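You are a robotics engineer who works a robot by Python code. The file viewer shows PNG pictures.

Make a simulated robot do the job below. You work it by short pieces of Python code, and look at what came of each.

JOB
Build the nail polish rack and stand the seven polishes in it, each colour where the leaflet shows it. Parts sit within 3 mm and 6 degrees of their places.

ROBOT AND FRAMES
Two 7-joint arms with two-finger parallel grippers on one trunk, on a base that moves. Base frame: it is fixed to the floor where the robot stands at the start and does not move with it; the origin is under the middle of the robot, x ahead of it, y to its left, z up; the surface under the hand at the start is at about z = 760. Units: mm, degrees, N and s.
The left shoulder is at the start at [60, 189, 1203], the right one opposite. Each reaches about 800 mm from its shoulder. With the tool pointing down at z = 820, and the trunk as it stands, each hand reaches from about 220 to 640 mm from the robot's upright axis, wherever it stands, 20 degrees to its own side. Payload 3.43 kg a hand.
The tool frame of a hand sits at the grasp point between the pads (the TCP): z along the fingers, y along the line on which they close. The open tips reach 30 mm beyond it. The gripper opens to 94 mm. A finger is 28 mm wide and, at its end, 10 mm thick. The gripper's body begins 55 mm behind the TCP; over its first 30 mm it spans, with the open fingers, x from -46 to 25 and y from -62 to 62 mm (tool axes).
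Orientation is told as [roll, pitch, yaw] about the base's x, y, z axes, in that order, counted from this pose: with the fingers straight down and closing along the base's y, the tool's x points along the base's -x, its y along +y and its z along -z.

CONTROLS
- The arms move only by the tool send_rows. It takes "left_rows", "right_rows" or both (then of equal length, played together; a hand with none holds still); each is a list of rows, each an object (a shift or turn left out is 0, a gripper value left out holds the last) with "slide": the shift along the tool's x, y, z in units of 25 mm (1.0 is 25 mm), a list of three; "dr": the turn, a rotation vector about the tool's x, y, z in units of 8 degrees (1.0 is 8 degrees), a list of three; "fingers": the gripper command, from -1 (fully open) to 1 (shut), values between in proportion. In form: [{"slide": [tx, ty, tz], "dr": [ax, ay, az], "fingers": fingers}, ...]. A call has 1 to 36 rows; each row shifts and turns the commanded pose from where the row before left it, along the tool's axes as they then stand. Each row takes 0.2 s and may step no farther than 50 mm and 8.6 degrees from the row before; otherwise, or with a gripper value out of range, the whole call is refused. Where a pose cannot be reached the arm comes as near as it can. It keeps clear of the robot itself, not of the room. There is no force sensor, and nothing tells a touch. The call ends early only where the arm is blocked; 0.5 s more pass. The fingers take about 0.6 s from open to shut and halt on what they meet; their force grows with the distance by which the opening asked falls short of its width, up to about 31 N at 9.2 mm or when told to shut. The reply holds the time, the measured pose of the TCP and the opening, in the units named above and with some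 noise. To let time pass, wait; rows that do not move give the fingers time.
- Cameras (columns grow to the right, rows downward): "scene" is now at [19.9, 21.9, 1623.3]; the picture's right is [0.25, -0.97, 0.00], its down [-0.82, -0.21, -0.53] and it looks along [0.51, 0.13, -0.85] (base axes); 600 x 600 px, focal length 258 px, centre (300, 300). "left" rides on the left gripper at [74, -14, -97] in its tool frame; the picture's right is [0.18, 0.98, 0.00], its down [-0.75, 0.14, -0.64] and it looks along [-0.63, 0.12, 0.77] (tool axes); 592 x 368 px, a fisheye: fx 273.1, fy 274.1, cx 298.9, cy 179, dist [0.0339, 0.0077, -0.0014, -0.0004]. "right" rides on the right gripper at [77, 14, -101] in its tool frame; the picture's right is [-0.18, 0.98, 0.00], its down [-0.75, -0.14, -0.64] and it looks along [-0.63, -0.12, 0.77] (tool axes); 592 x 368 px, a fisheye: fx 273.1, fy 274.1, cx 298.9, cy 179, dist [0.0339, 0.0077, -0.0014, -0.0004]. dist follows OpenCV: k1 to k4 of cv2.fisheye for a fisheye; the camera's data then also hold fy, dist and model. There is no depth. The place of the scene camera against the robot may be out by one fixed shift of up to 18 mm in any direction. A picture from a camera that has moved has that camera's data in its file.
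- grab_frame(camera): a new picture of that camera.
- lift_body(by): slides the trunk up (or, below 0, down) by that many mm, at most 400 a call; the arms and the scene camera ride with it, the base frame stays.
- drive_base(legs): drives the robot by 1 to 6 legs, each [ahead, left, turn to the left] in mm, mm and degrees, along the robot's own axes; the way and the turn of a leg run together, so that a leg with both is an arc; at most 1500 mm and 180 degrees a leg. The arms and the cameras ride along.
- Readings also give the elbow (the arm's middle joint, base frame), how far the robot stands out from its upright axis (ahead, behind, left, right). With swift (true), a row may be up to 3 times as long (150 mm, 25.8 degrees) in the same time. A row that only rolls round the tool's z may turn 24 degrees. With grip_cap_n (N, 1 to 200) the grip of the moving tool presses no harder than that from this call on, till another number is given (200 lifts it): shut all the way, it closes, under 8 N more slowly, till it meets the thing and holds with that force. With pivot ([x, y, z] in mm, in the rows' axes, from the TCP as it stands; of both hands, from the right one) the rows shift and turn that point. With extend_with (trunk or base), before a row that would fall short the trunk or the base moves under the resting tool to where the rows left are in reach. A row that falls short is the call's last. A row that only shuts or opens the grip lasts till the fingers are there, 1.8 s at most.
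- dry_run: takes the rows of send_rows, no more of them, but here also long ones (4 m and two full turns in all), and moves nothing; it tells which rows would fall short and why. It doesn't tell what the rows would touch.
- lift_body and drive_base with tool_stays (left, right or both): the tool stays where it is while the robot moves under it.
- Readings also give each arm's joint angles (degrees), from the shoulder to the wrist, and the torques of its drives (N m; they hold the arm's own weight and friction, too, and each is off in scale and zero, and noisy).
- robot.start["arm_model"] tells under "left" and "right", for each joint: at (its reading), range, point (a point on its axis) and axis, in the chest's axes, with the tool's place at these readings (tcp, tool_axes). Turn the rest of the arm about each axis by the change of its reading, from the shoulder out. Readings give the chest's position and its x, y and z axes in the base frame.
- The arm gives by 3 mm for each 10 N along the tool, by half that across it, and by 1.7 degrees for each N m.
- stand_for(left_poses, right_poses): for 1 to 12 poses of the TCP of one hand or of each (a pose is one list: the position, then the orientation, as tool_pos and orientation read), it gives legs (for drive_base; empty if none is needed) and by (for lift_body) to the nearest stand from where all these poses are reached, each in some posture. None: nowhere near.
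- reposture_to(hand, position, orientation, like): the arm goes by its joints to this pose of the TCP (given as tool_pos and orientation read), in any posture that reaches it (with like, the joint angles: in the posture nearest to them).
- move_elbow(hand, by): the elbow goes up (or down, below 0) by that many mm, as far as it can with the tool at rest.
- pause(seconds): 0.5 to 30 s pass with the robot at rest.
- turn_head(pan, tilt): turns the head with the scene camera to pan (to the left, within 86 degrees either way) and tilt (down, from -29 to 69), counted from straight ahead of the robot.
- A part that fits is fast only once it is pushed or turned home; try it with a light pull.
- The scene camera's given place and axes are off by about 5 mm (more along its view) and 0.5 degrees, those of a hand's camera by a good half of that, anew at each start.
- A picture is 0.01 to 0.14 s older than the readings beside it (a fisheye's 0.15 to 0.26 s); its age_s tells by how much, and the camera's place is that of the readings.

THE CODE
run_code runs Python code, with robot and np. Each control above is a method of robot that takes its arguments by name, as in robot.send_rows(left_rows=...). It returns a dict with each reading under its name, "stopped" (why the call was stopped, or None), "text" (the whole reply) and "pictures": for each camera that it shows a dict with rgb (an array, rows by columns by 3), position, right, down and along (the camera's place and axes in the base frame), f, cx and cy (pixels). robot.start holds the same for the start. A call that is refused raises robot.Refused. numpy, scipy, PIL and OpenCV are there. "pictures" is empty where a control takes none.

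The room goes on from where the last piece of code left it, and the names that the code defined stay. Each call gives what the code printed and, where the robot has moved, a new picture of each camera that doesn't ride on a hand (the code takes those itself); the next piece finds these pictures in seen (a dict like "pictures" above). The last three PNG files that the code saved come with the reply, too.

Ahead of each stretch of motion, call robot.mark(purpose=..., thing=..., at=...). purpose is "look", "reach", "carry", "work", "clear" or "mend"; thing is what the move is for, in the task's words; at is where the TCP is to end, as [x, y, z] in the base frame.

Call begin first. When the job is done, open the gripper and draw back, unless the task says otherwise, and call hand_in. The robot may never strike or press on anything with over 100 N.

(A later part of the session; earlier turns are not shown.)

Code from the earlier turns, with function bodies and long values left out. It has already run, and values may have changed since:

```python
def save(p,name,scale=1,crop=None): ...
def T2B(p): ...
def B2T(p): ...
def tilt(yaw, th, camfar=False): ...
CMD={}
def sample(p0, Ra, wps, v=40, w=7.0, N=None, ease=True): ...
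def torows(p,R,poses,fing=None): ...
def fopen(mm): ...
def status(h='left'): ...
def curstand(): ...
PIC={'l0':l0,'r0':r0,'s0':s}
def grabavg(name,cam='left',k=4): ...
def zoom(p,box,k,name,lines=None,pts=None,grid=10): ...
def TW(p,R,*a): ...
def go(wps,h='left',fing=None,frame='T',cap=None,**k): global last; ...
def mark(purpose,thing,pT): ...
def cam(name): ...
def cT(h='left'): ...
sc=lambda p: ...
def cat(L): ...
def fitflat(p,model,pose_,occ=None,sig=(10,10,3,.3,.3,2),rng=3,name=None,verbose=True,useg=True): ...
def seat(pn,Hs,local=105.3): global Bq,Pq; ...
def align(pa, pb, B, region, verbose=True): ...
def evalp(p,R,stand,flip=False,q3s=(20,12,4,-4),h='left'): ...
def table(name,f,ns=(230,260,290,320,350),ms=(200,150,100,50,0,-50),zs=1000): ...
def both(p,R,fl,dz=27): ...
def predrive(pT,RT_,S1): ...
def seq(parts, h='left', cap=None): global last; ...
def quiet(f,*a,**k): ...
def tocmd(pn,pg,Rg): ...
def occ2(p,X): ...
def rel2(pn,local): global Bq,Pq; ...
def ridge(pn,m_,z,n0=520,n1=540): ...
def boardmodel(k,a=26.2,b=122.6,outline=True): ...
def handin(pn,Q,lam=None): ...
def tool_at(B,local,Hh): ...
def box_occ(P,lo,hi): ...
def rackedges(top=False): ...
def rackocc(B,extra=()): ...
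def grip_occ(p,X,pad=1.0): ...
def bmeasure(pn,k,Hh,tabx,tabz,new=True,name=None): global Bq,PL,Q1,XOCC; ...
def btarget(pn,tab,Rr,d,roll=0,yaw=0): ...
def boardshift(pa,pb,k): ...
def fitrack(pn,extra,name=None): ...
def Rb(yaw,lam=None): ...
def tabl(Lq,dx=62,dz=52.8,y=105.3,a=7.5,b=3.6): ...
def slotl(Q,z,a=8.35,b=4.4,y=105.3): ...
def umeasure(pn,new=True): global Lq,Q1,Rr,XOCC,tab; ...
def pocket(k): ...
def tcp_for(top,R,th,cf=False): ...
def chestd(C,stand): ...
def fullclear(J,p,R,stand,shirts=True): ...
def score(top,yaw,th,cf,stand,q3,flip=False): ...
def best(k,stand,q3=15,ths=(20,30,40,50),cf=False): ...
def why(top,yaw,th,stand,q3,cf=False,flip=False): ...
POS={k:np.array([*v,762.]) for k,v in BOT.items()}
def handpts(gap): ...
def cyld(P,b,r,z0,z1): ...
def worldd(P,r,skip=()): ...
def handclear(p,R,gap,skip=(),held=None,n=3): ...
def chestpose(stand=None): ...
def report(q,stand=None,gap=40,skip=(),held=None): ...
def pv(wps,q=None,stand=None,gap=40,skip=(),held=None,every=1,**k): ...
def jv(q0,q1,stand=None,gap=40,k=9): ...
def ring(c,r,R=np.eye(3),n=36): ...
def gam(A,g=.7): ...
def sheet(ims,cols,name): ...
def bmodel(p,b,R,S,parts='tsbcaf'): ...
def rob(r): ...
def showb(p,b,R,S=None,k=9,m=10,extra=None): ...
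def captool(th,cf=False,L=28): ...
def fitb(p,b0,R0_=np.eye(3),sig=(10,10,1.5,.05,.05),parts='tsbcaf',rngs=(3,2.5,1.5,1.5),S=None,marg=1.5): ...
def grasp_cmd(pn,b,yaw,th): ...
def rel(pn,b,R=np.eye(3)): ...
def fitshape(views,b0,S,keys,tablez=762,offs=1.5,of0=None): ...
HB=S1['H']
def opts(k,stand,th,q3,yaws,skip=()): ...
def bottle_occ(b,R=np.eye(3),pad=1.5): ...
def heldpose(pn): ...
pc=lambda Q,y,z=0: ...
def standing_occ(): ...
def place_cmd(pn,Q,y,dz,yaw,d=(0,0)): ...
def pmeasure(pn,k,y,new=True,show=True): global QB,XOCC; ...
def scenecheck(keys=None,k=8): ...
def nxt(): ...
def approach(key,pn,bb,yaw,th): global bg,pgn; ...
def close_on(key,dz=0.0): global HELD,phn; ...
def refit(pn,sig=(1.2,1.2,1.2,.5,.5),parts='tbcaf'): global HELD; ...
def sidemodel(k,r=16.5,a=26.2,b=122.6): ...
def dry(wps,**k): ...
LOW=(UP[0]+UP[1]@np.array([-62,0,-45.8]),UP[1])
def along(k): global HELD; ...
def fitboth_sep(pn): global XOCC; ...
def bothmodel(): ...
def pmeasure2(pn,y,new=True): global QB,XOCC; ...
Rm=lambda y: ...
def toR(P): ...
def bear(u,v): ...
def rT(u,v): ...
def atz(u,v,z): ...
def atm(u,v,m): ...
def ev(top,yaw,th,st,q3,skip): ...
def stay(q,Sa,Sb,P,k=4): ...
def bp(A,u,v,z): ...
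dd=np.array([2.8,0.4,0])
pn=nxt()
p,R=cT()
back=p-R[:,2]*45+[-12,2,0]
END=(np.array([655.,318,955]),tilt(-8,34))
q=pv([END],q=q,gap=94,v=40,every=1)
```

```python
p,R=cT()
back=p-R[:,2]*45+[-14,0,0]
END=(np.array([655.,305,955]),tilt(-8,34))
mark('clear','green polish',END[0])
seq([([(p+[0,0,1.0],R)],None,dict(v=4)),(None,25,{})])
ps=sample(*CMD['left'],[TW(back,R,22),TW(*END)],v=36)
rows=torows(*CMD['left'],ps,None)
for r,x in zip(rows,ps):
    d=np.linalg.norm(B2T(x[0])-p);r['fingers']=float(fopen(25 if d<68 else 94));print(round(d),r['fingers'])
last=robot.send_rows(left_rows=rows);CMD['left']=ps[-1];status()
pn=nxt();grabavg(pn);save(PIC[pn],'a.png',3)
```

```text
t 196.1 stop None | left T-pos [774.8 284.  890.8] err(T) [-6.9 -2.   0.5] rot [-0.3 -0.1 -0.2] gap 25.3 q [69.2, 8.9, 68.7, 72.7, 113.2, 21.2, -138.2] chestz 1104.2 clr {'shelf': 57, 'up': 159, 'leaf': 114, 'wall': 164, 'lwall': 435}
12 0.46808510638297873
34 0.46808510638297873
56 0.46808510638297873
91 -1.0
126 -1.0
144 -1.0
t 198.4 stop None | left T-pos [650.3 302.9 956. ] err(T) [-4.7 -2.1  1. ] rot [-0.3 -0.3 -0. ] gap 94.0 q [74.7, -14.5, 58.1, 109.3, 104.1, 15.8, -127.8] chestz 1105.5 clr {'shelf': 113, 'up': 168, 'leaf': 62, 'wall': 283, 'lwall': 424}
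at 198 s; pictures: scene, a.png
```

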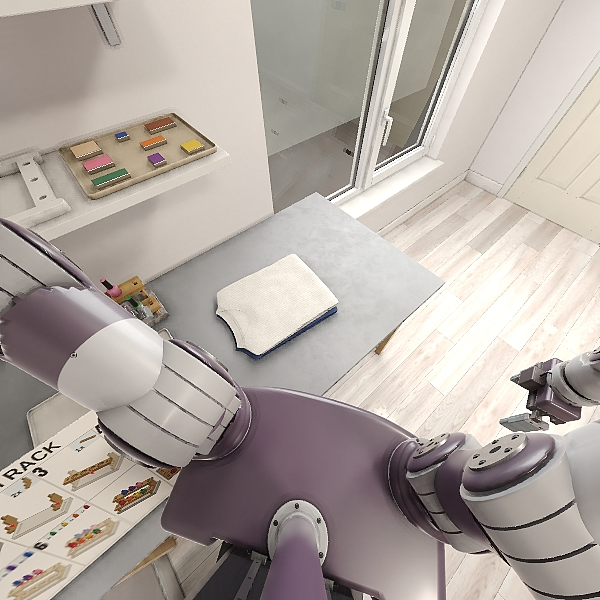

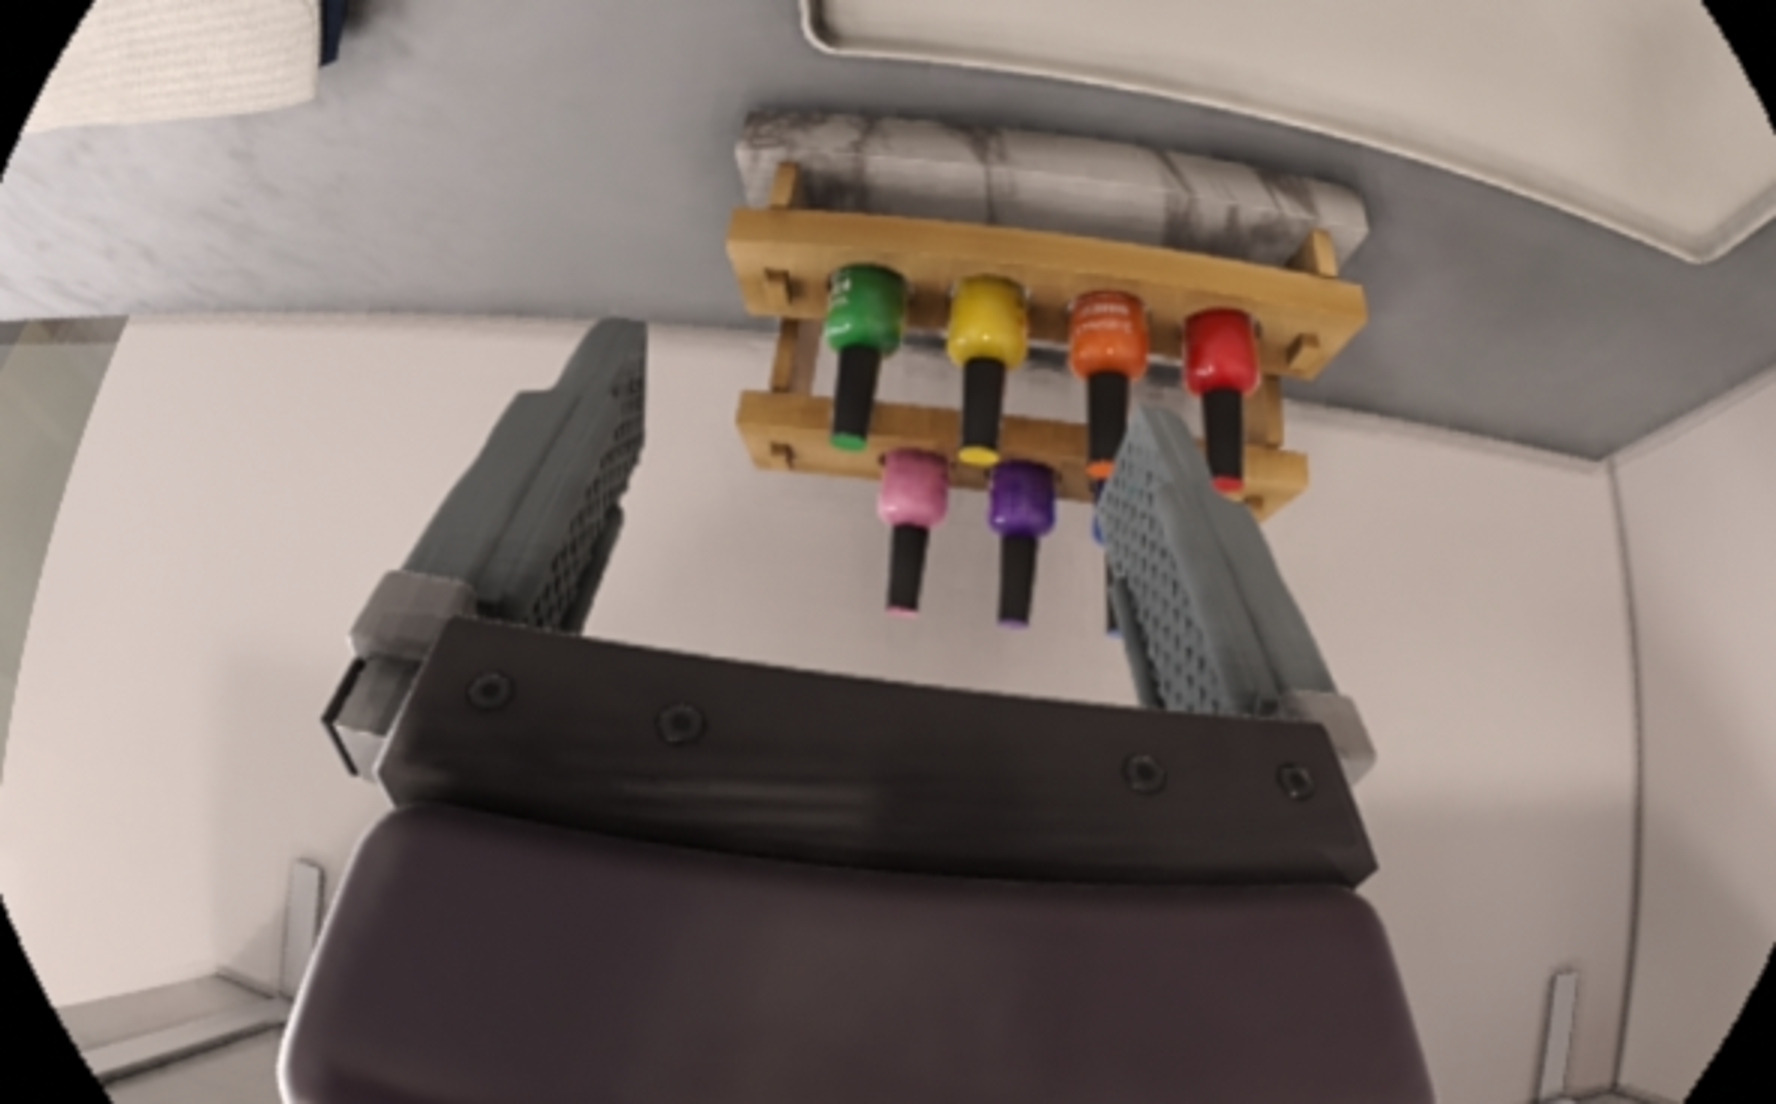

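```python
POS['green']=np.array([787.,280.5,814.])
XOCC=[bottle_occ(T2B(b+[-2,1,0]),pad=2.5) for k,b in POS.items()]
QF=fitflat(cam(pn),bothmodel(),LOW,sig=(4,4,2,.4,.4,.4),rng=4,name='fit.png');XOCC=[]
A=gam(cam(pn));L=[]
for k,(x,y,z) in dict(red=(0,69,0),orange=(0,23,0),yellow=(0,-23,0),green=(0,-69,0),blue=(62,46,46),purple=(62,0,46),pink=(62,-46,46)).items():
    c=QF[0]+QF[1]@np.array([x,y,z]);L.append(ring(c,16.3,QF[1]));L.append((ring(c+QF[1][:,2]*(HB-9.7),7,QF[1]),(0,255,0)))
zoom(A,(235,30,465,220),8,None,lines=L).save('a.png')
print([k for k in PIC.keys() if not k.startswith('l')])
s0=robot.start['pictures']['scene']['rgb']
from PIL import Image
Image.fromarray(s0).resize((1500,1500),Image.LANCZOS).save('b.png')
```

```text
flat [786.21 350.76 821.41] [0.17 0.12 1.06] sd [0.29 0.24 0.18 0.12 0.13 0.17] 204 rms 0.52
['r0', 's0', 'r1', 's1', 's2', 's3', 's4']
at 198 s; pictures: fit.png, a.png, b.png
```

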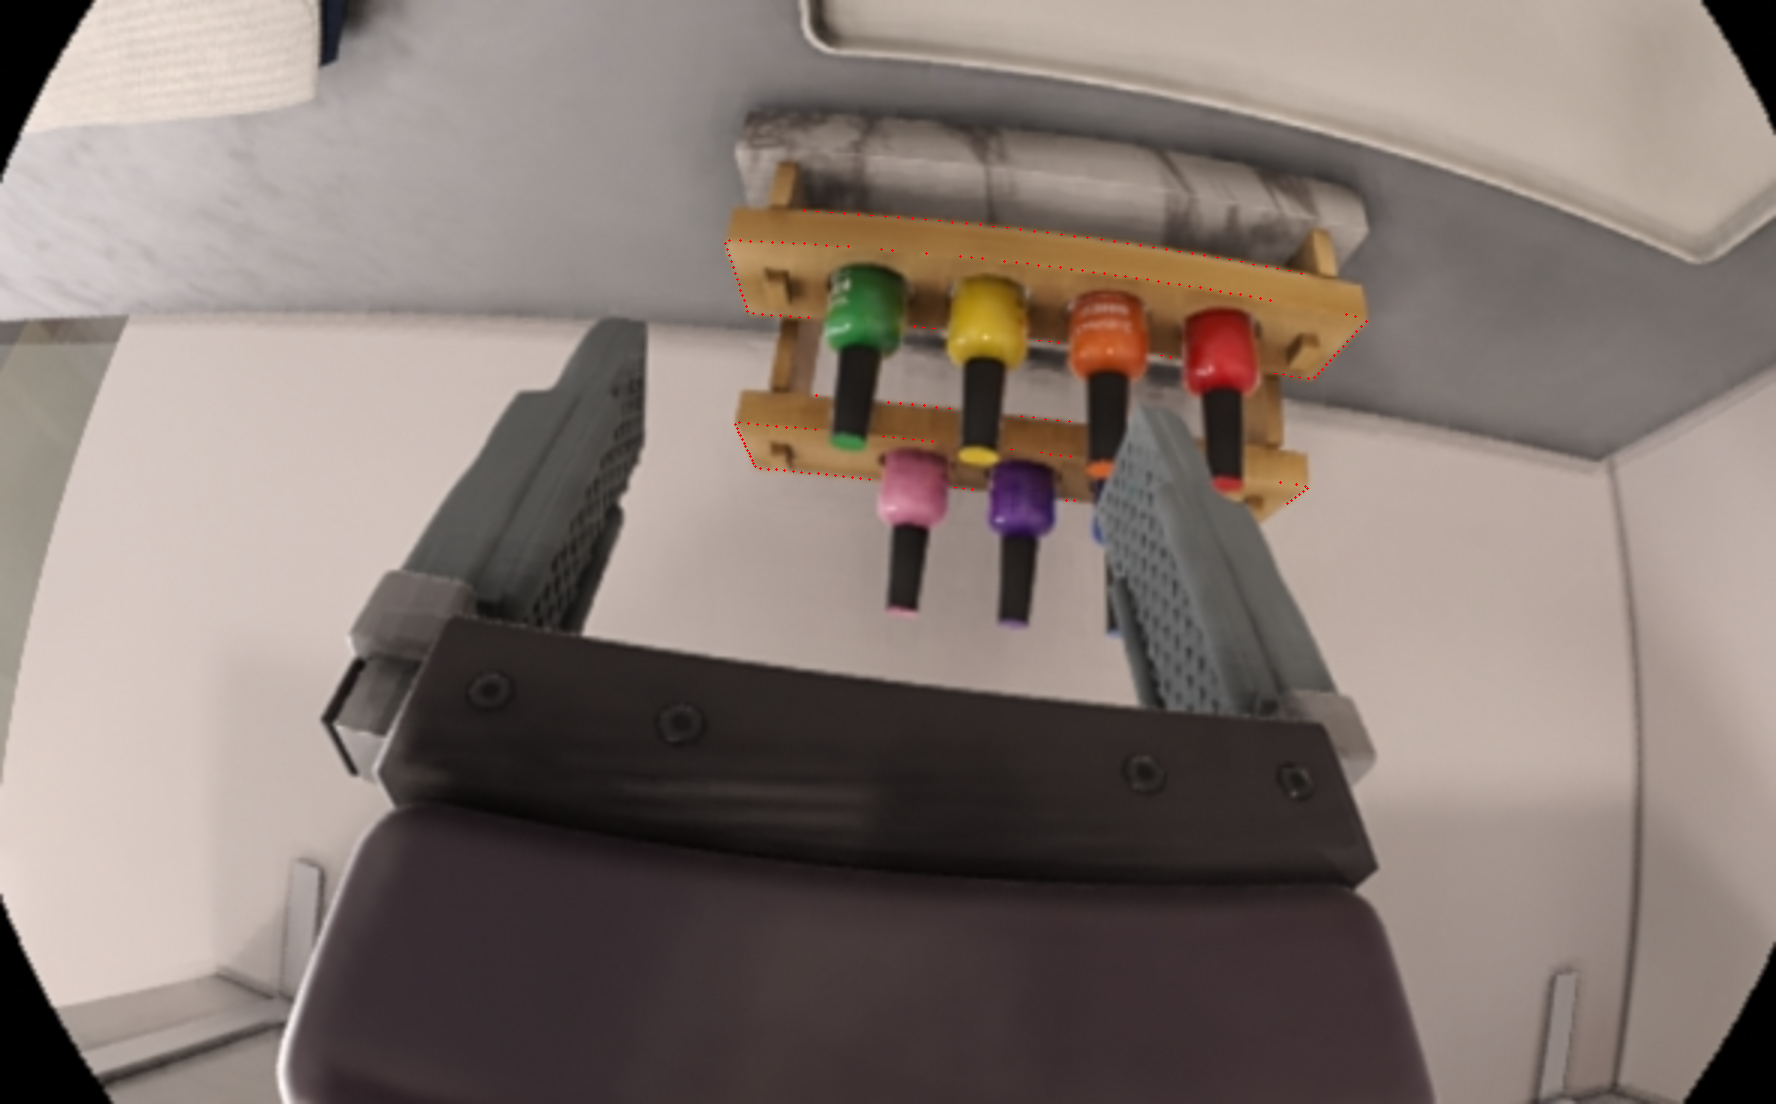

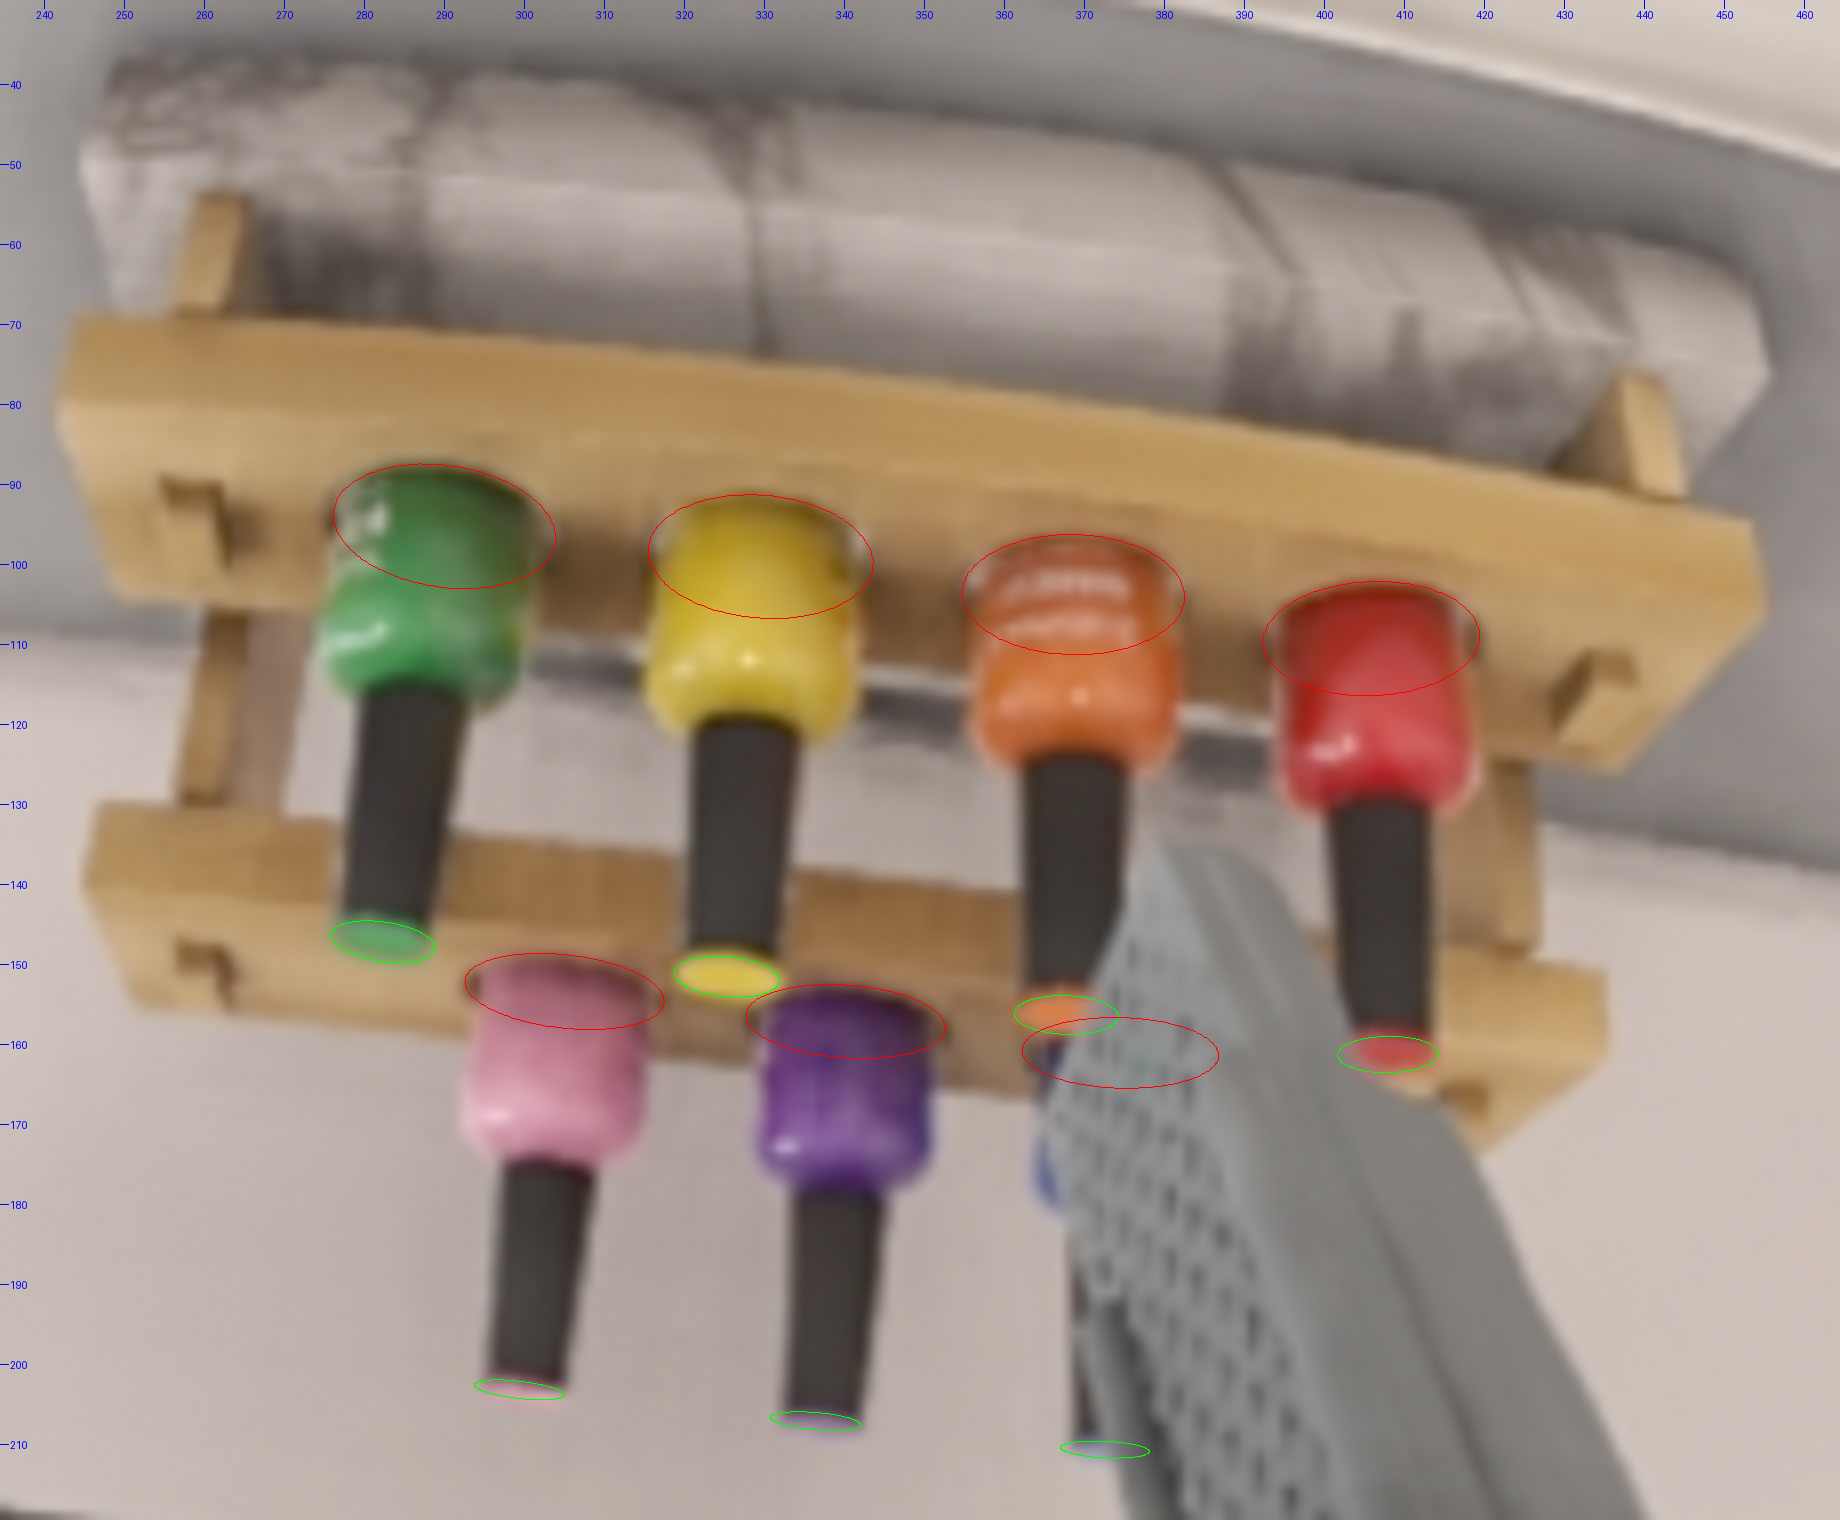

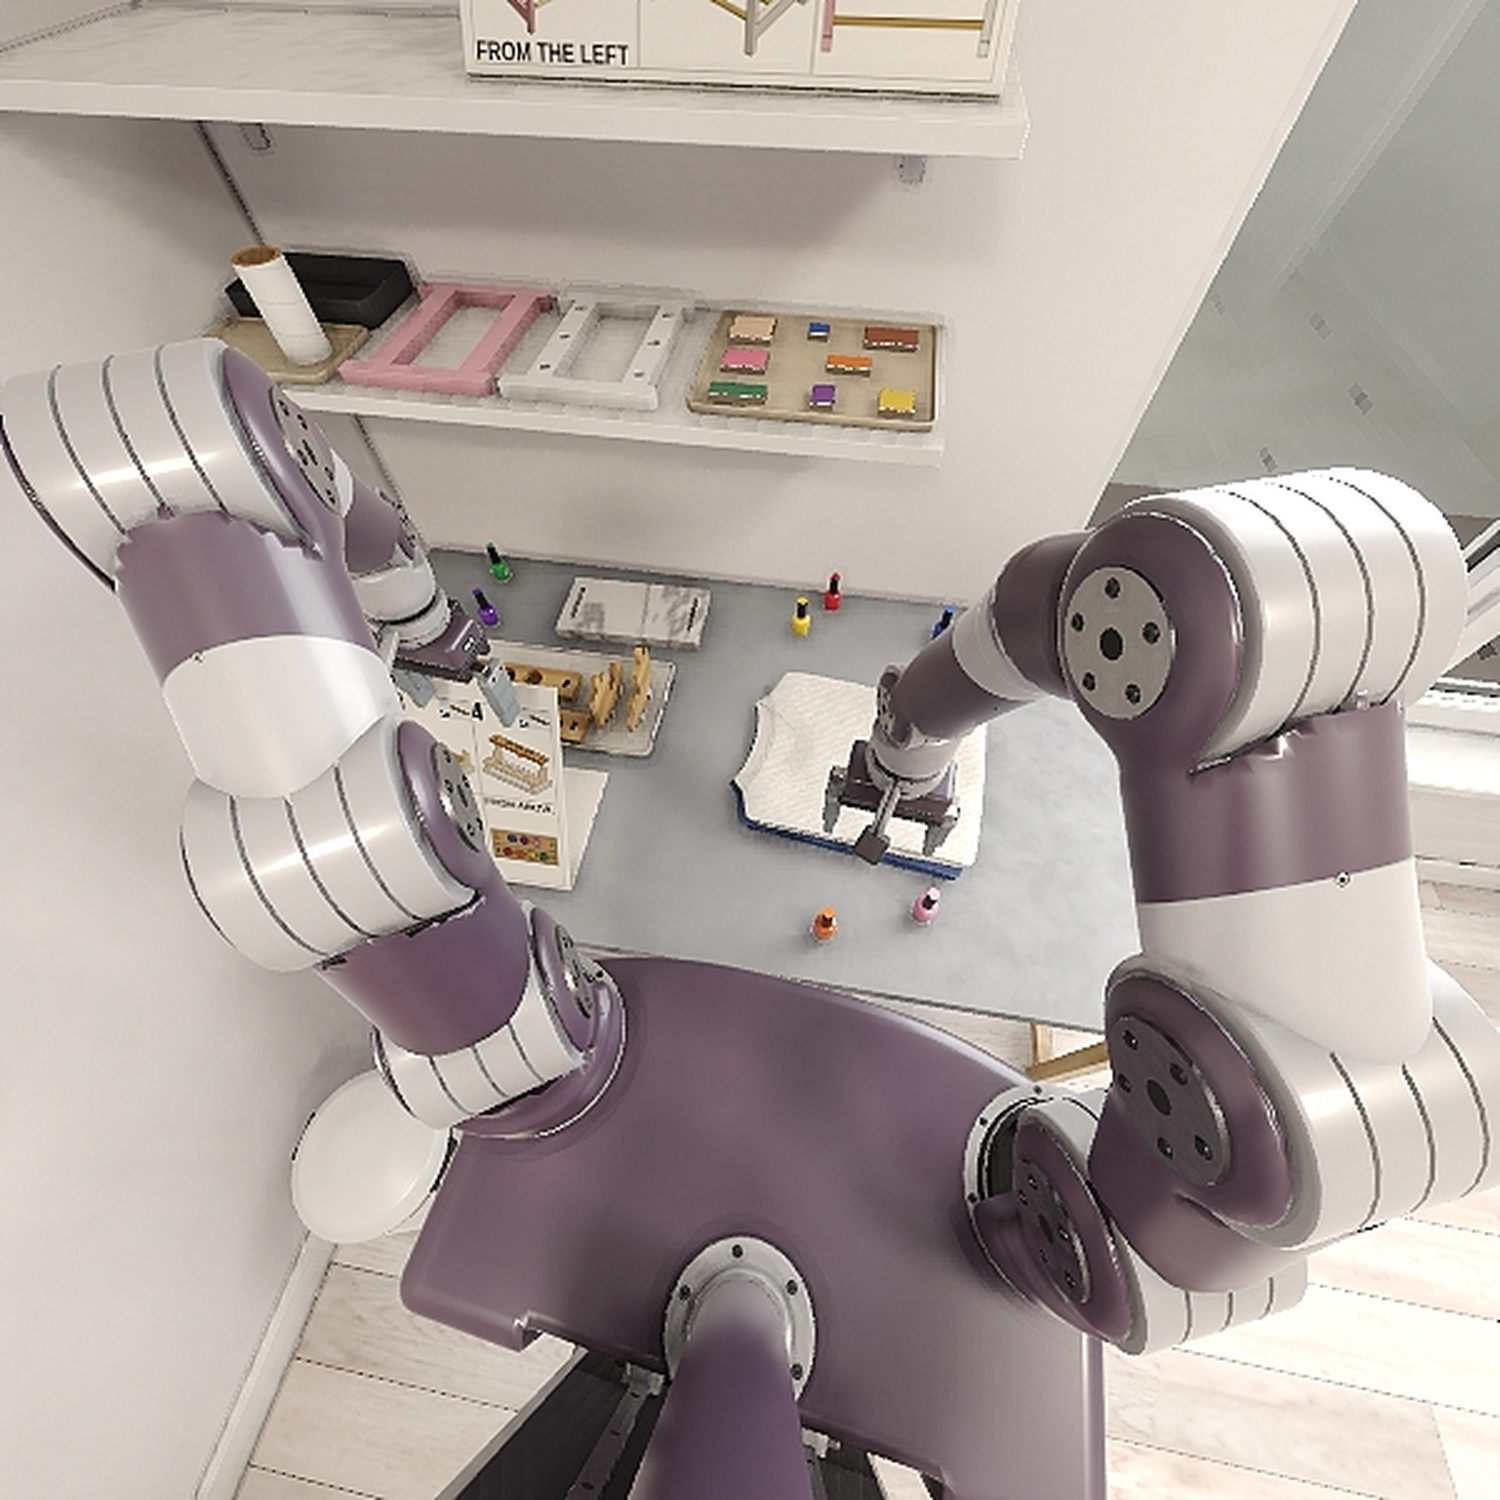

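```python
A0=robot.start['pictures']['scene']
for uv in [(148,464),(120,470),(176,460),(135,496),(150,429)]:
    print(uv,[bp(A0,*uv,z).round() for z in (0,150,250,300,350)])
print(curstand(),last['stands out'])
g=robot.grab_frame(camera='scene')['pictures']['scene']
zoom(sc(g),(0,380,240,600),6,None).save('a.png')
gr=robot.grab_frame(camera='right')['pictures']['right']
Image.fromarray(gr['rgb']).resize((1184,736),Image.LANCZOS).save('b.png')
```

```text
(148, 464) [array([-110.,  814.,    0.]), array([-98., 740., 150.]), array([-90., 691., 250.]), array([-85., 667., 300.]), array([-81., 642., 350.])]
(120, 470) [array([-157.,  946.,    0.]), array([-141.,  861.,  150.]), array([-130.,  804.,  250.]), array([-124.,  775.,  300.]), array([-118.,  747.,  350.])]
(176, 460) [array([-70., 674.,   0.]), array([-62., 614., 150.]), array([-56., 573., 250.]), array([-53., 553., 300.]), array([-50., 533., 350.])]
(135, 496) [array([-247.,  816.,    0.]), array([-223.,  742.,  150.]), array([-206.,  693.,  250.]), array([-198.,  669.,  300.]), array([-189.,  644.,  350.])]
(150, 429) [array([ 49., 879.,   0.]), array([ 46., 800., 150.]), array([ 45., 747., 250.]), array([ 44., 720., 300.]), array([ 43., 694., 350.])]
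(np.float64(112.4837235316367), np.float64(178.51224591175338), -55.559999999999995, np.float64(1105.5)) [312.0, 257.0, 573.0, 476.0]
at 198 s; pictures: a.png, b.png
```

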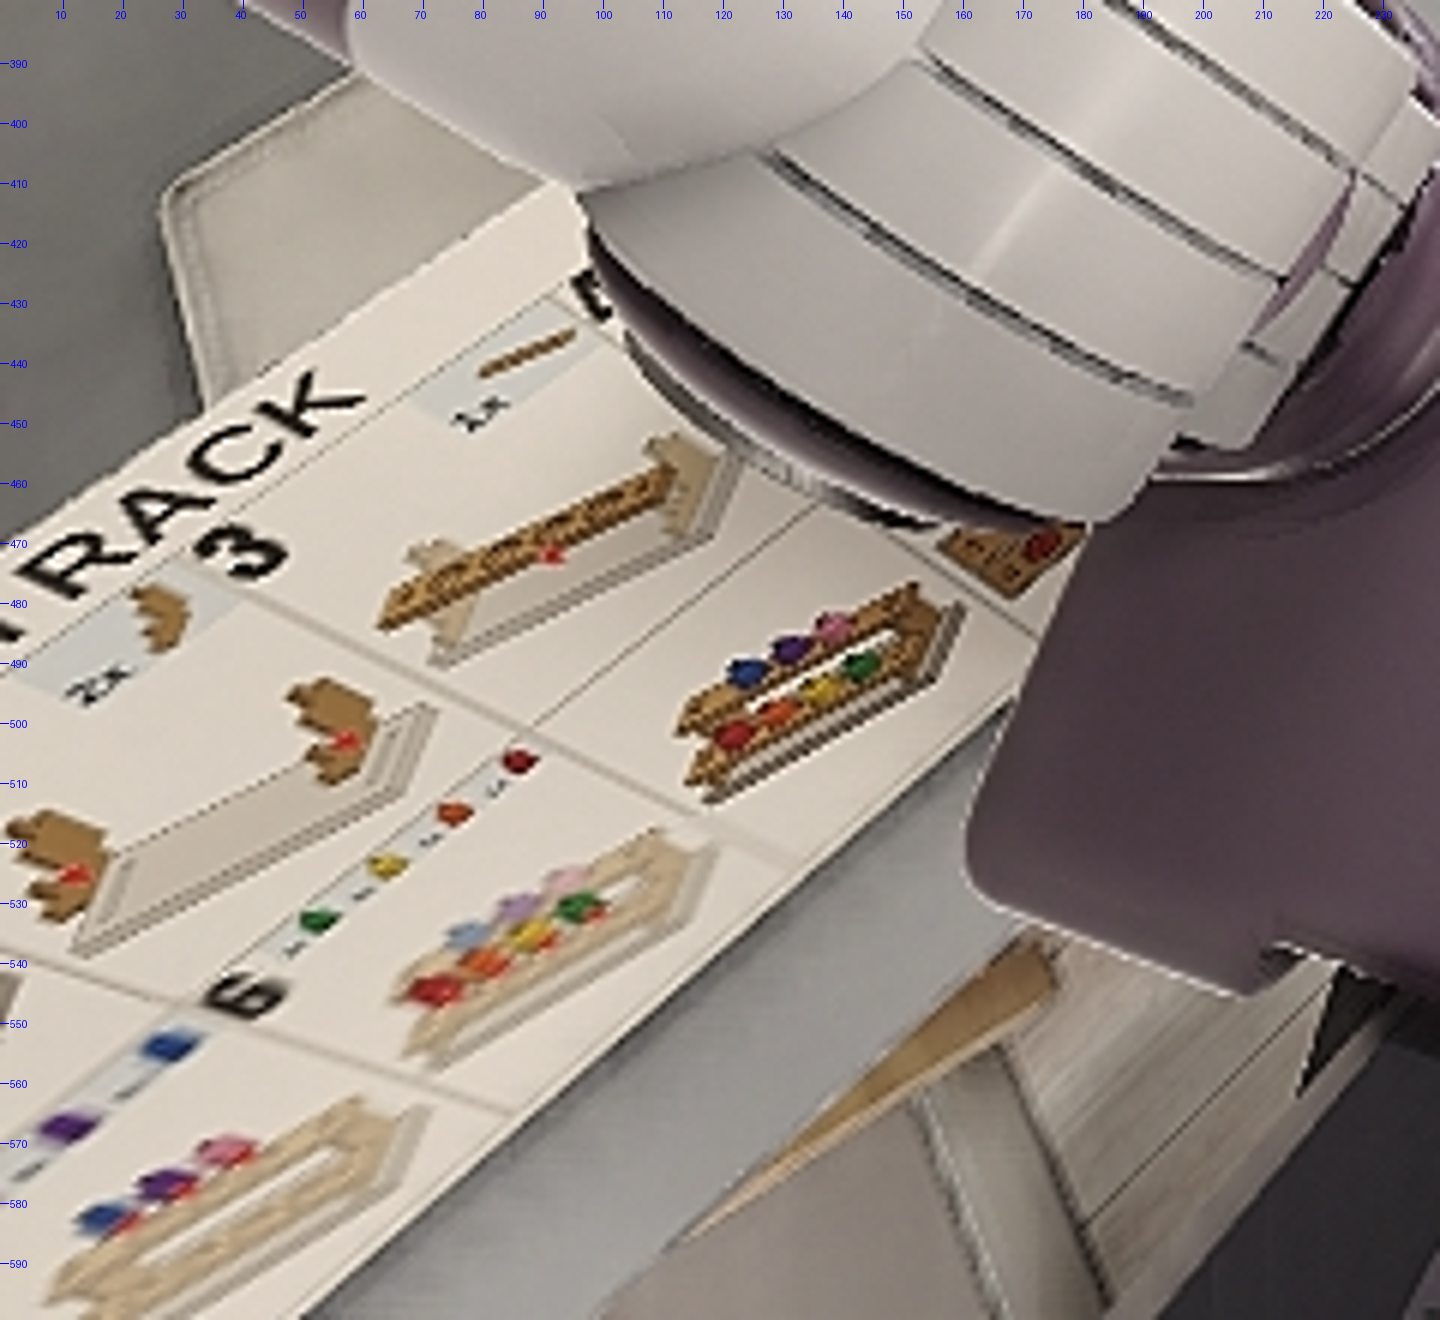

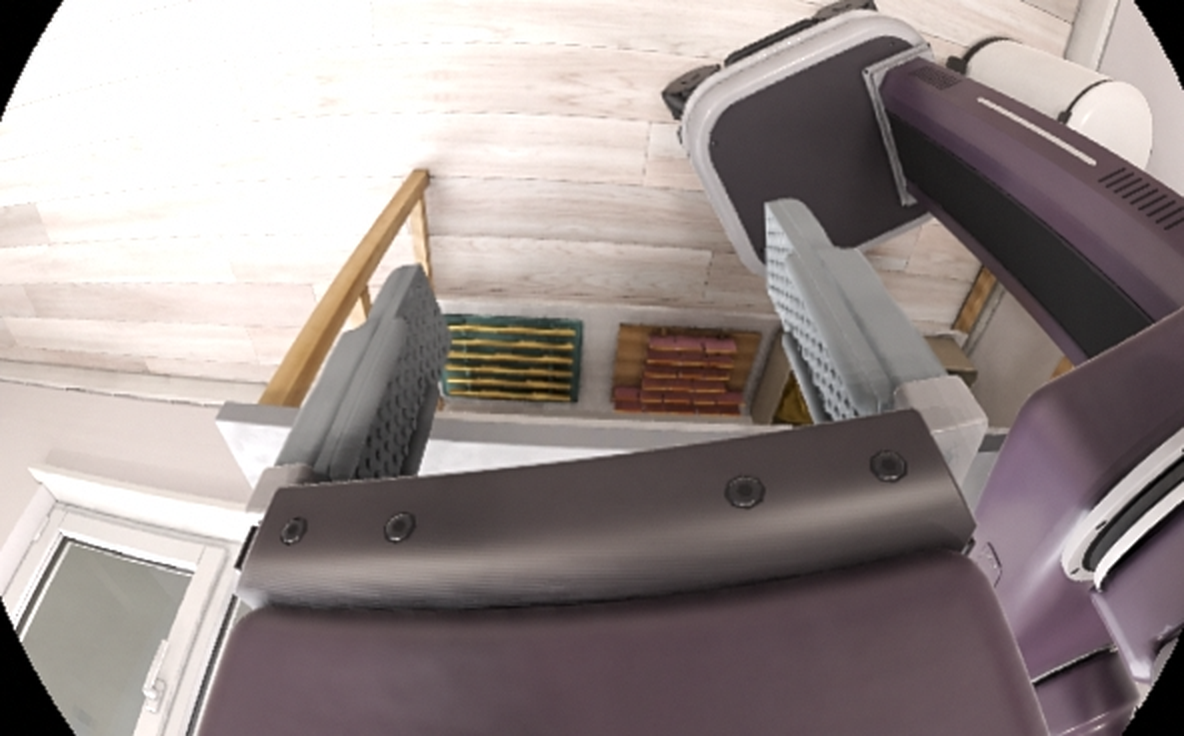

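Request:
hand_in()

```text
Handed in.
```

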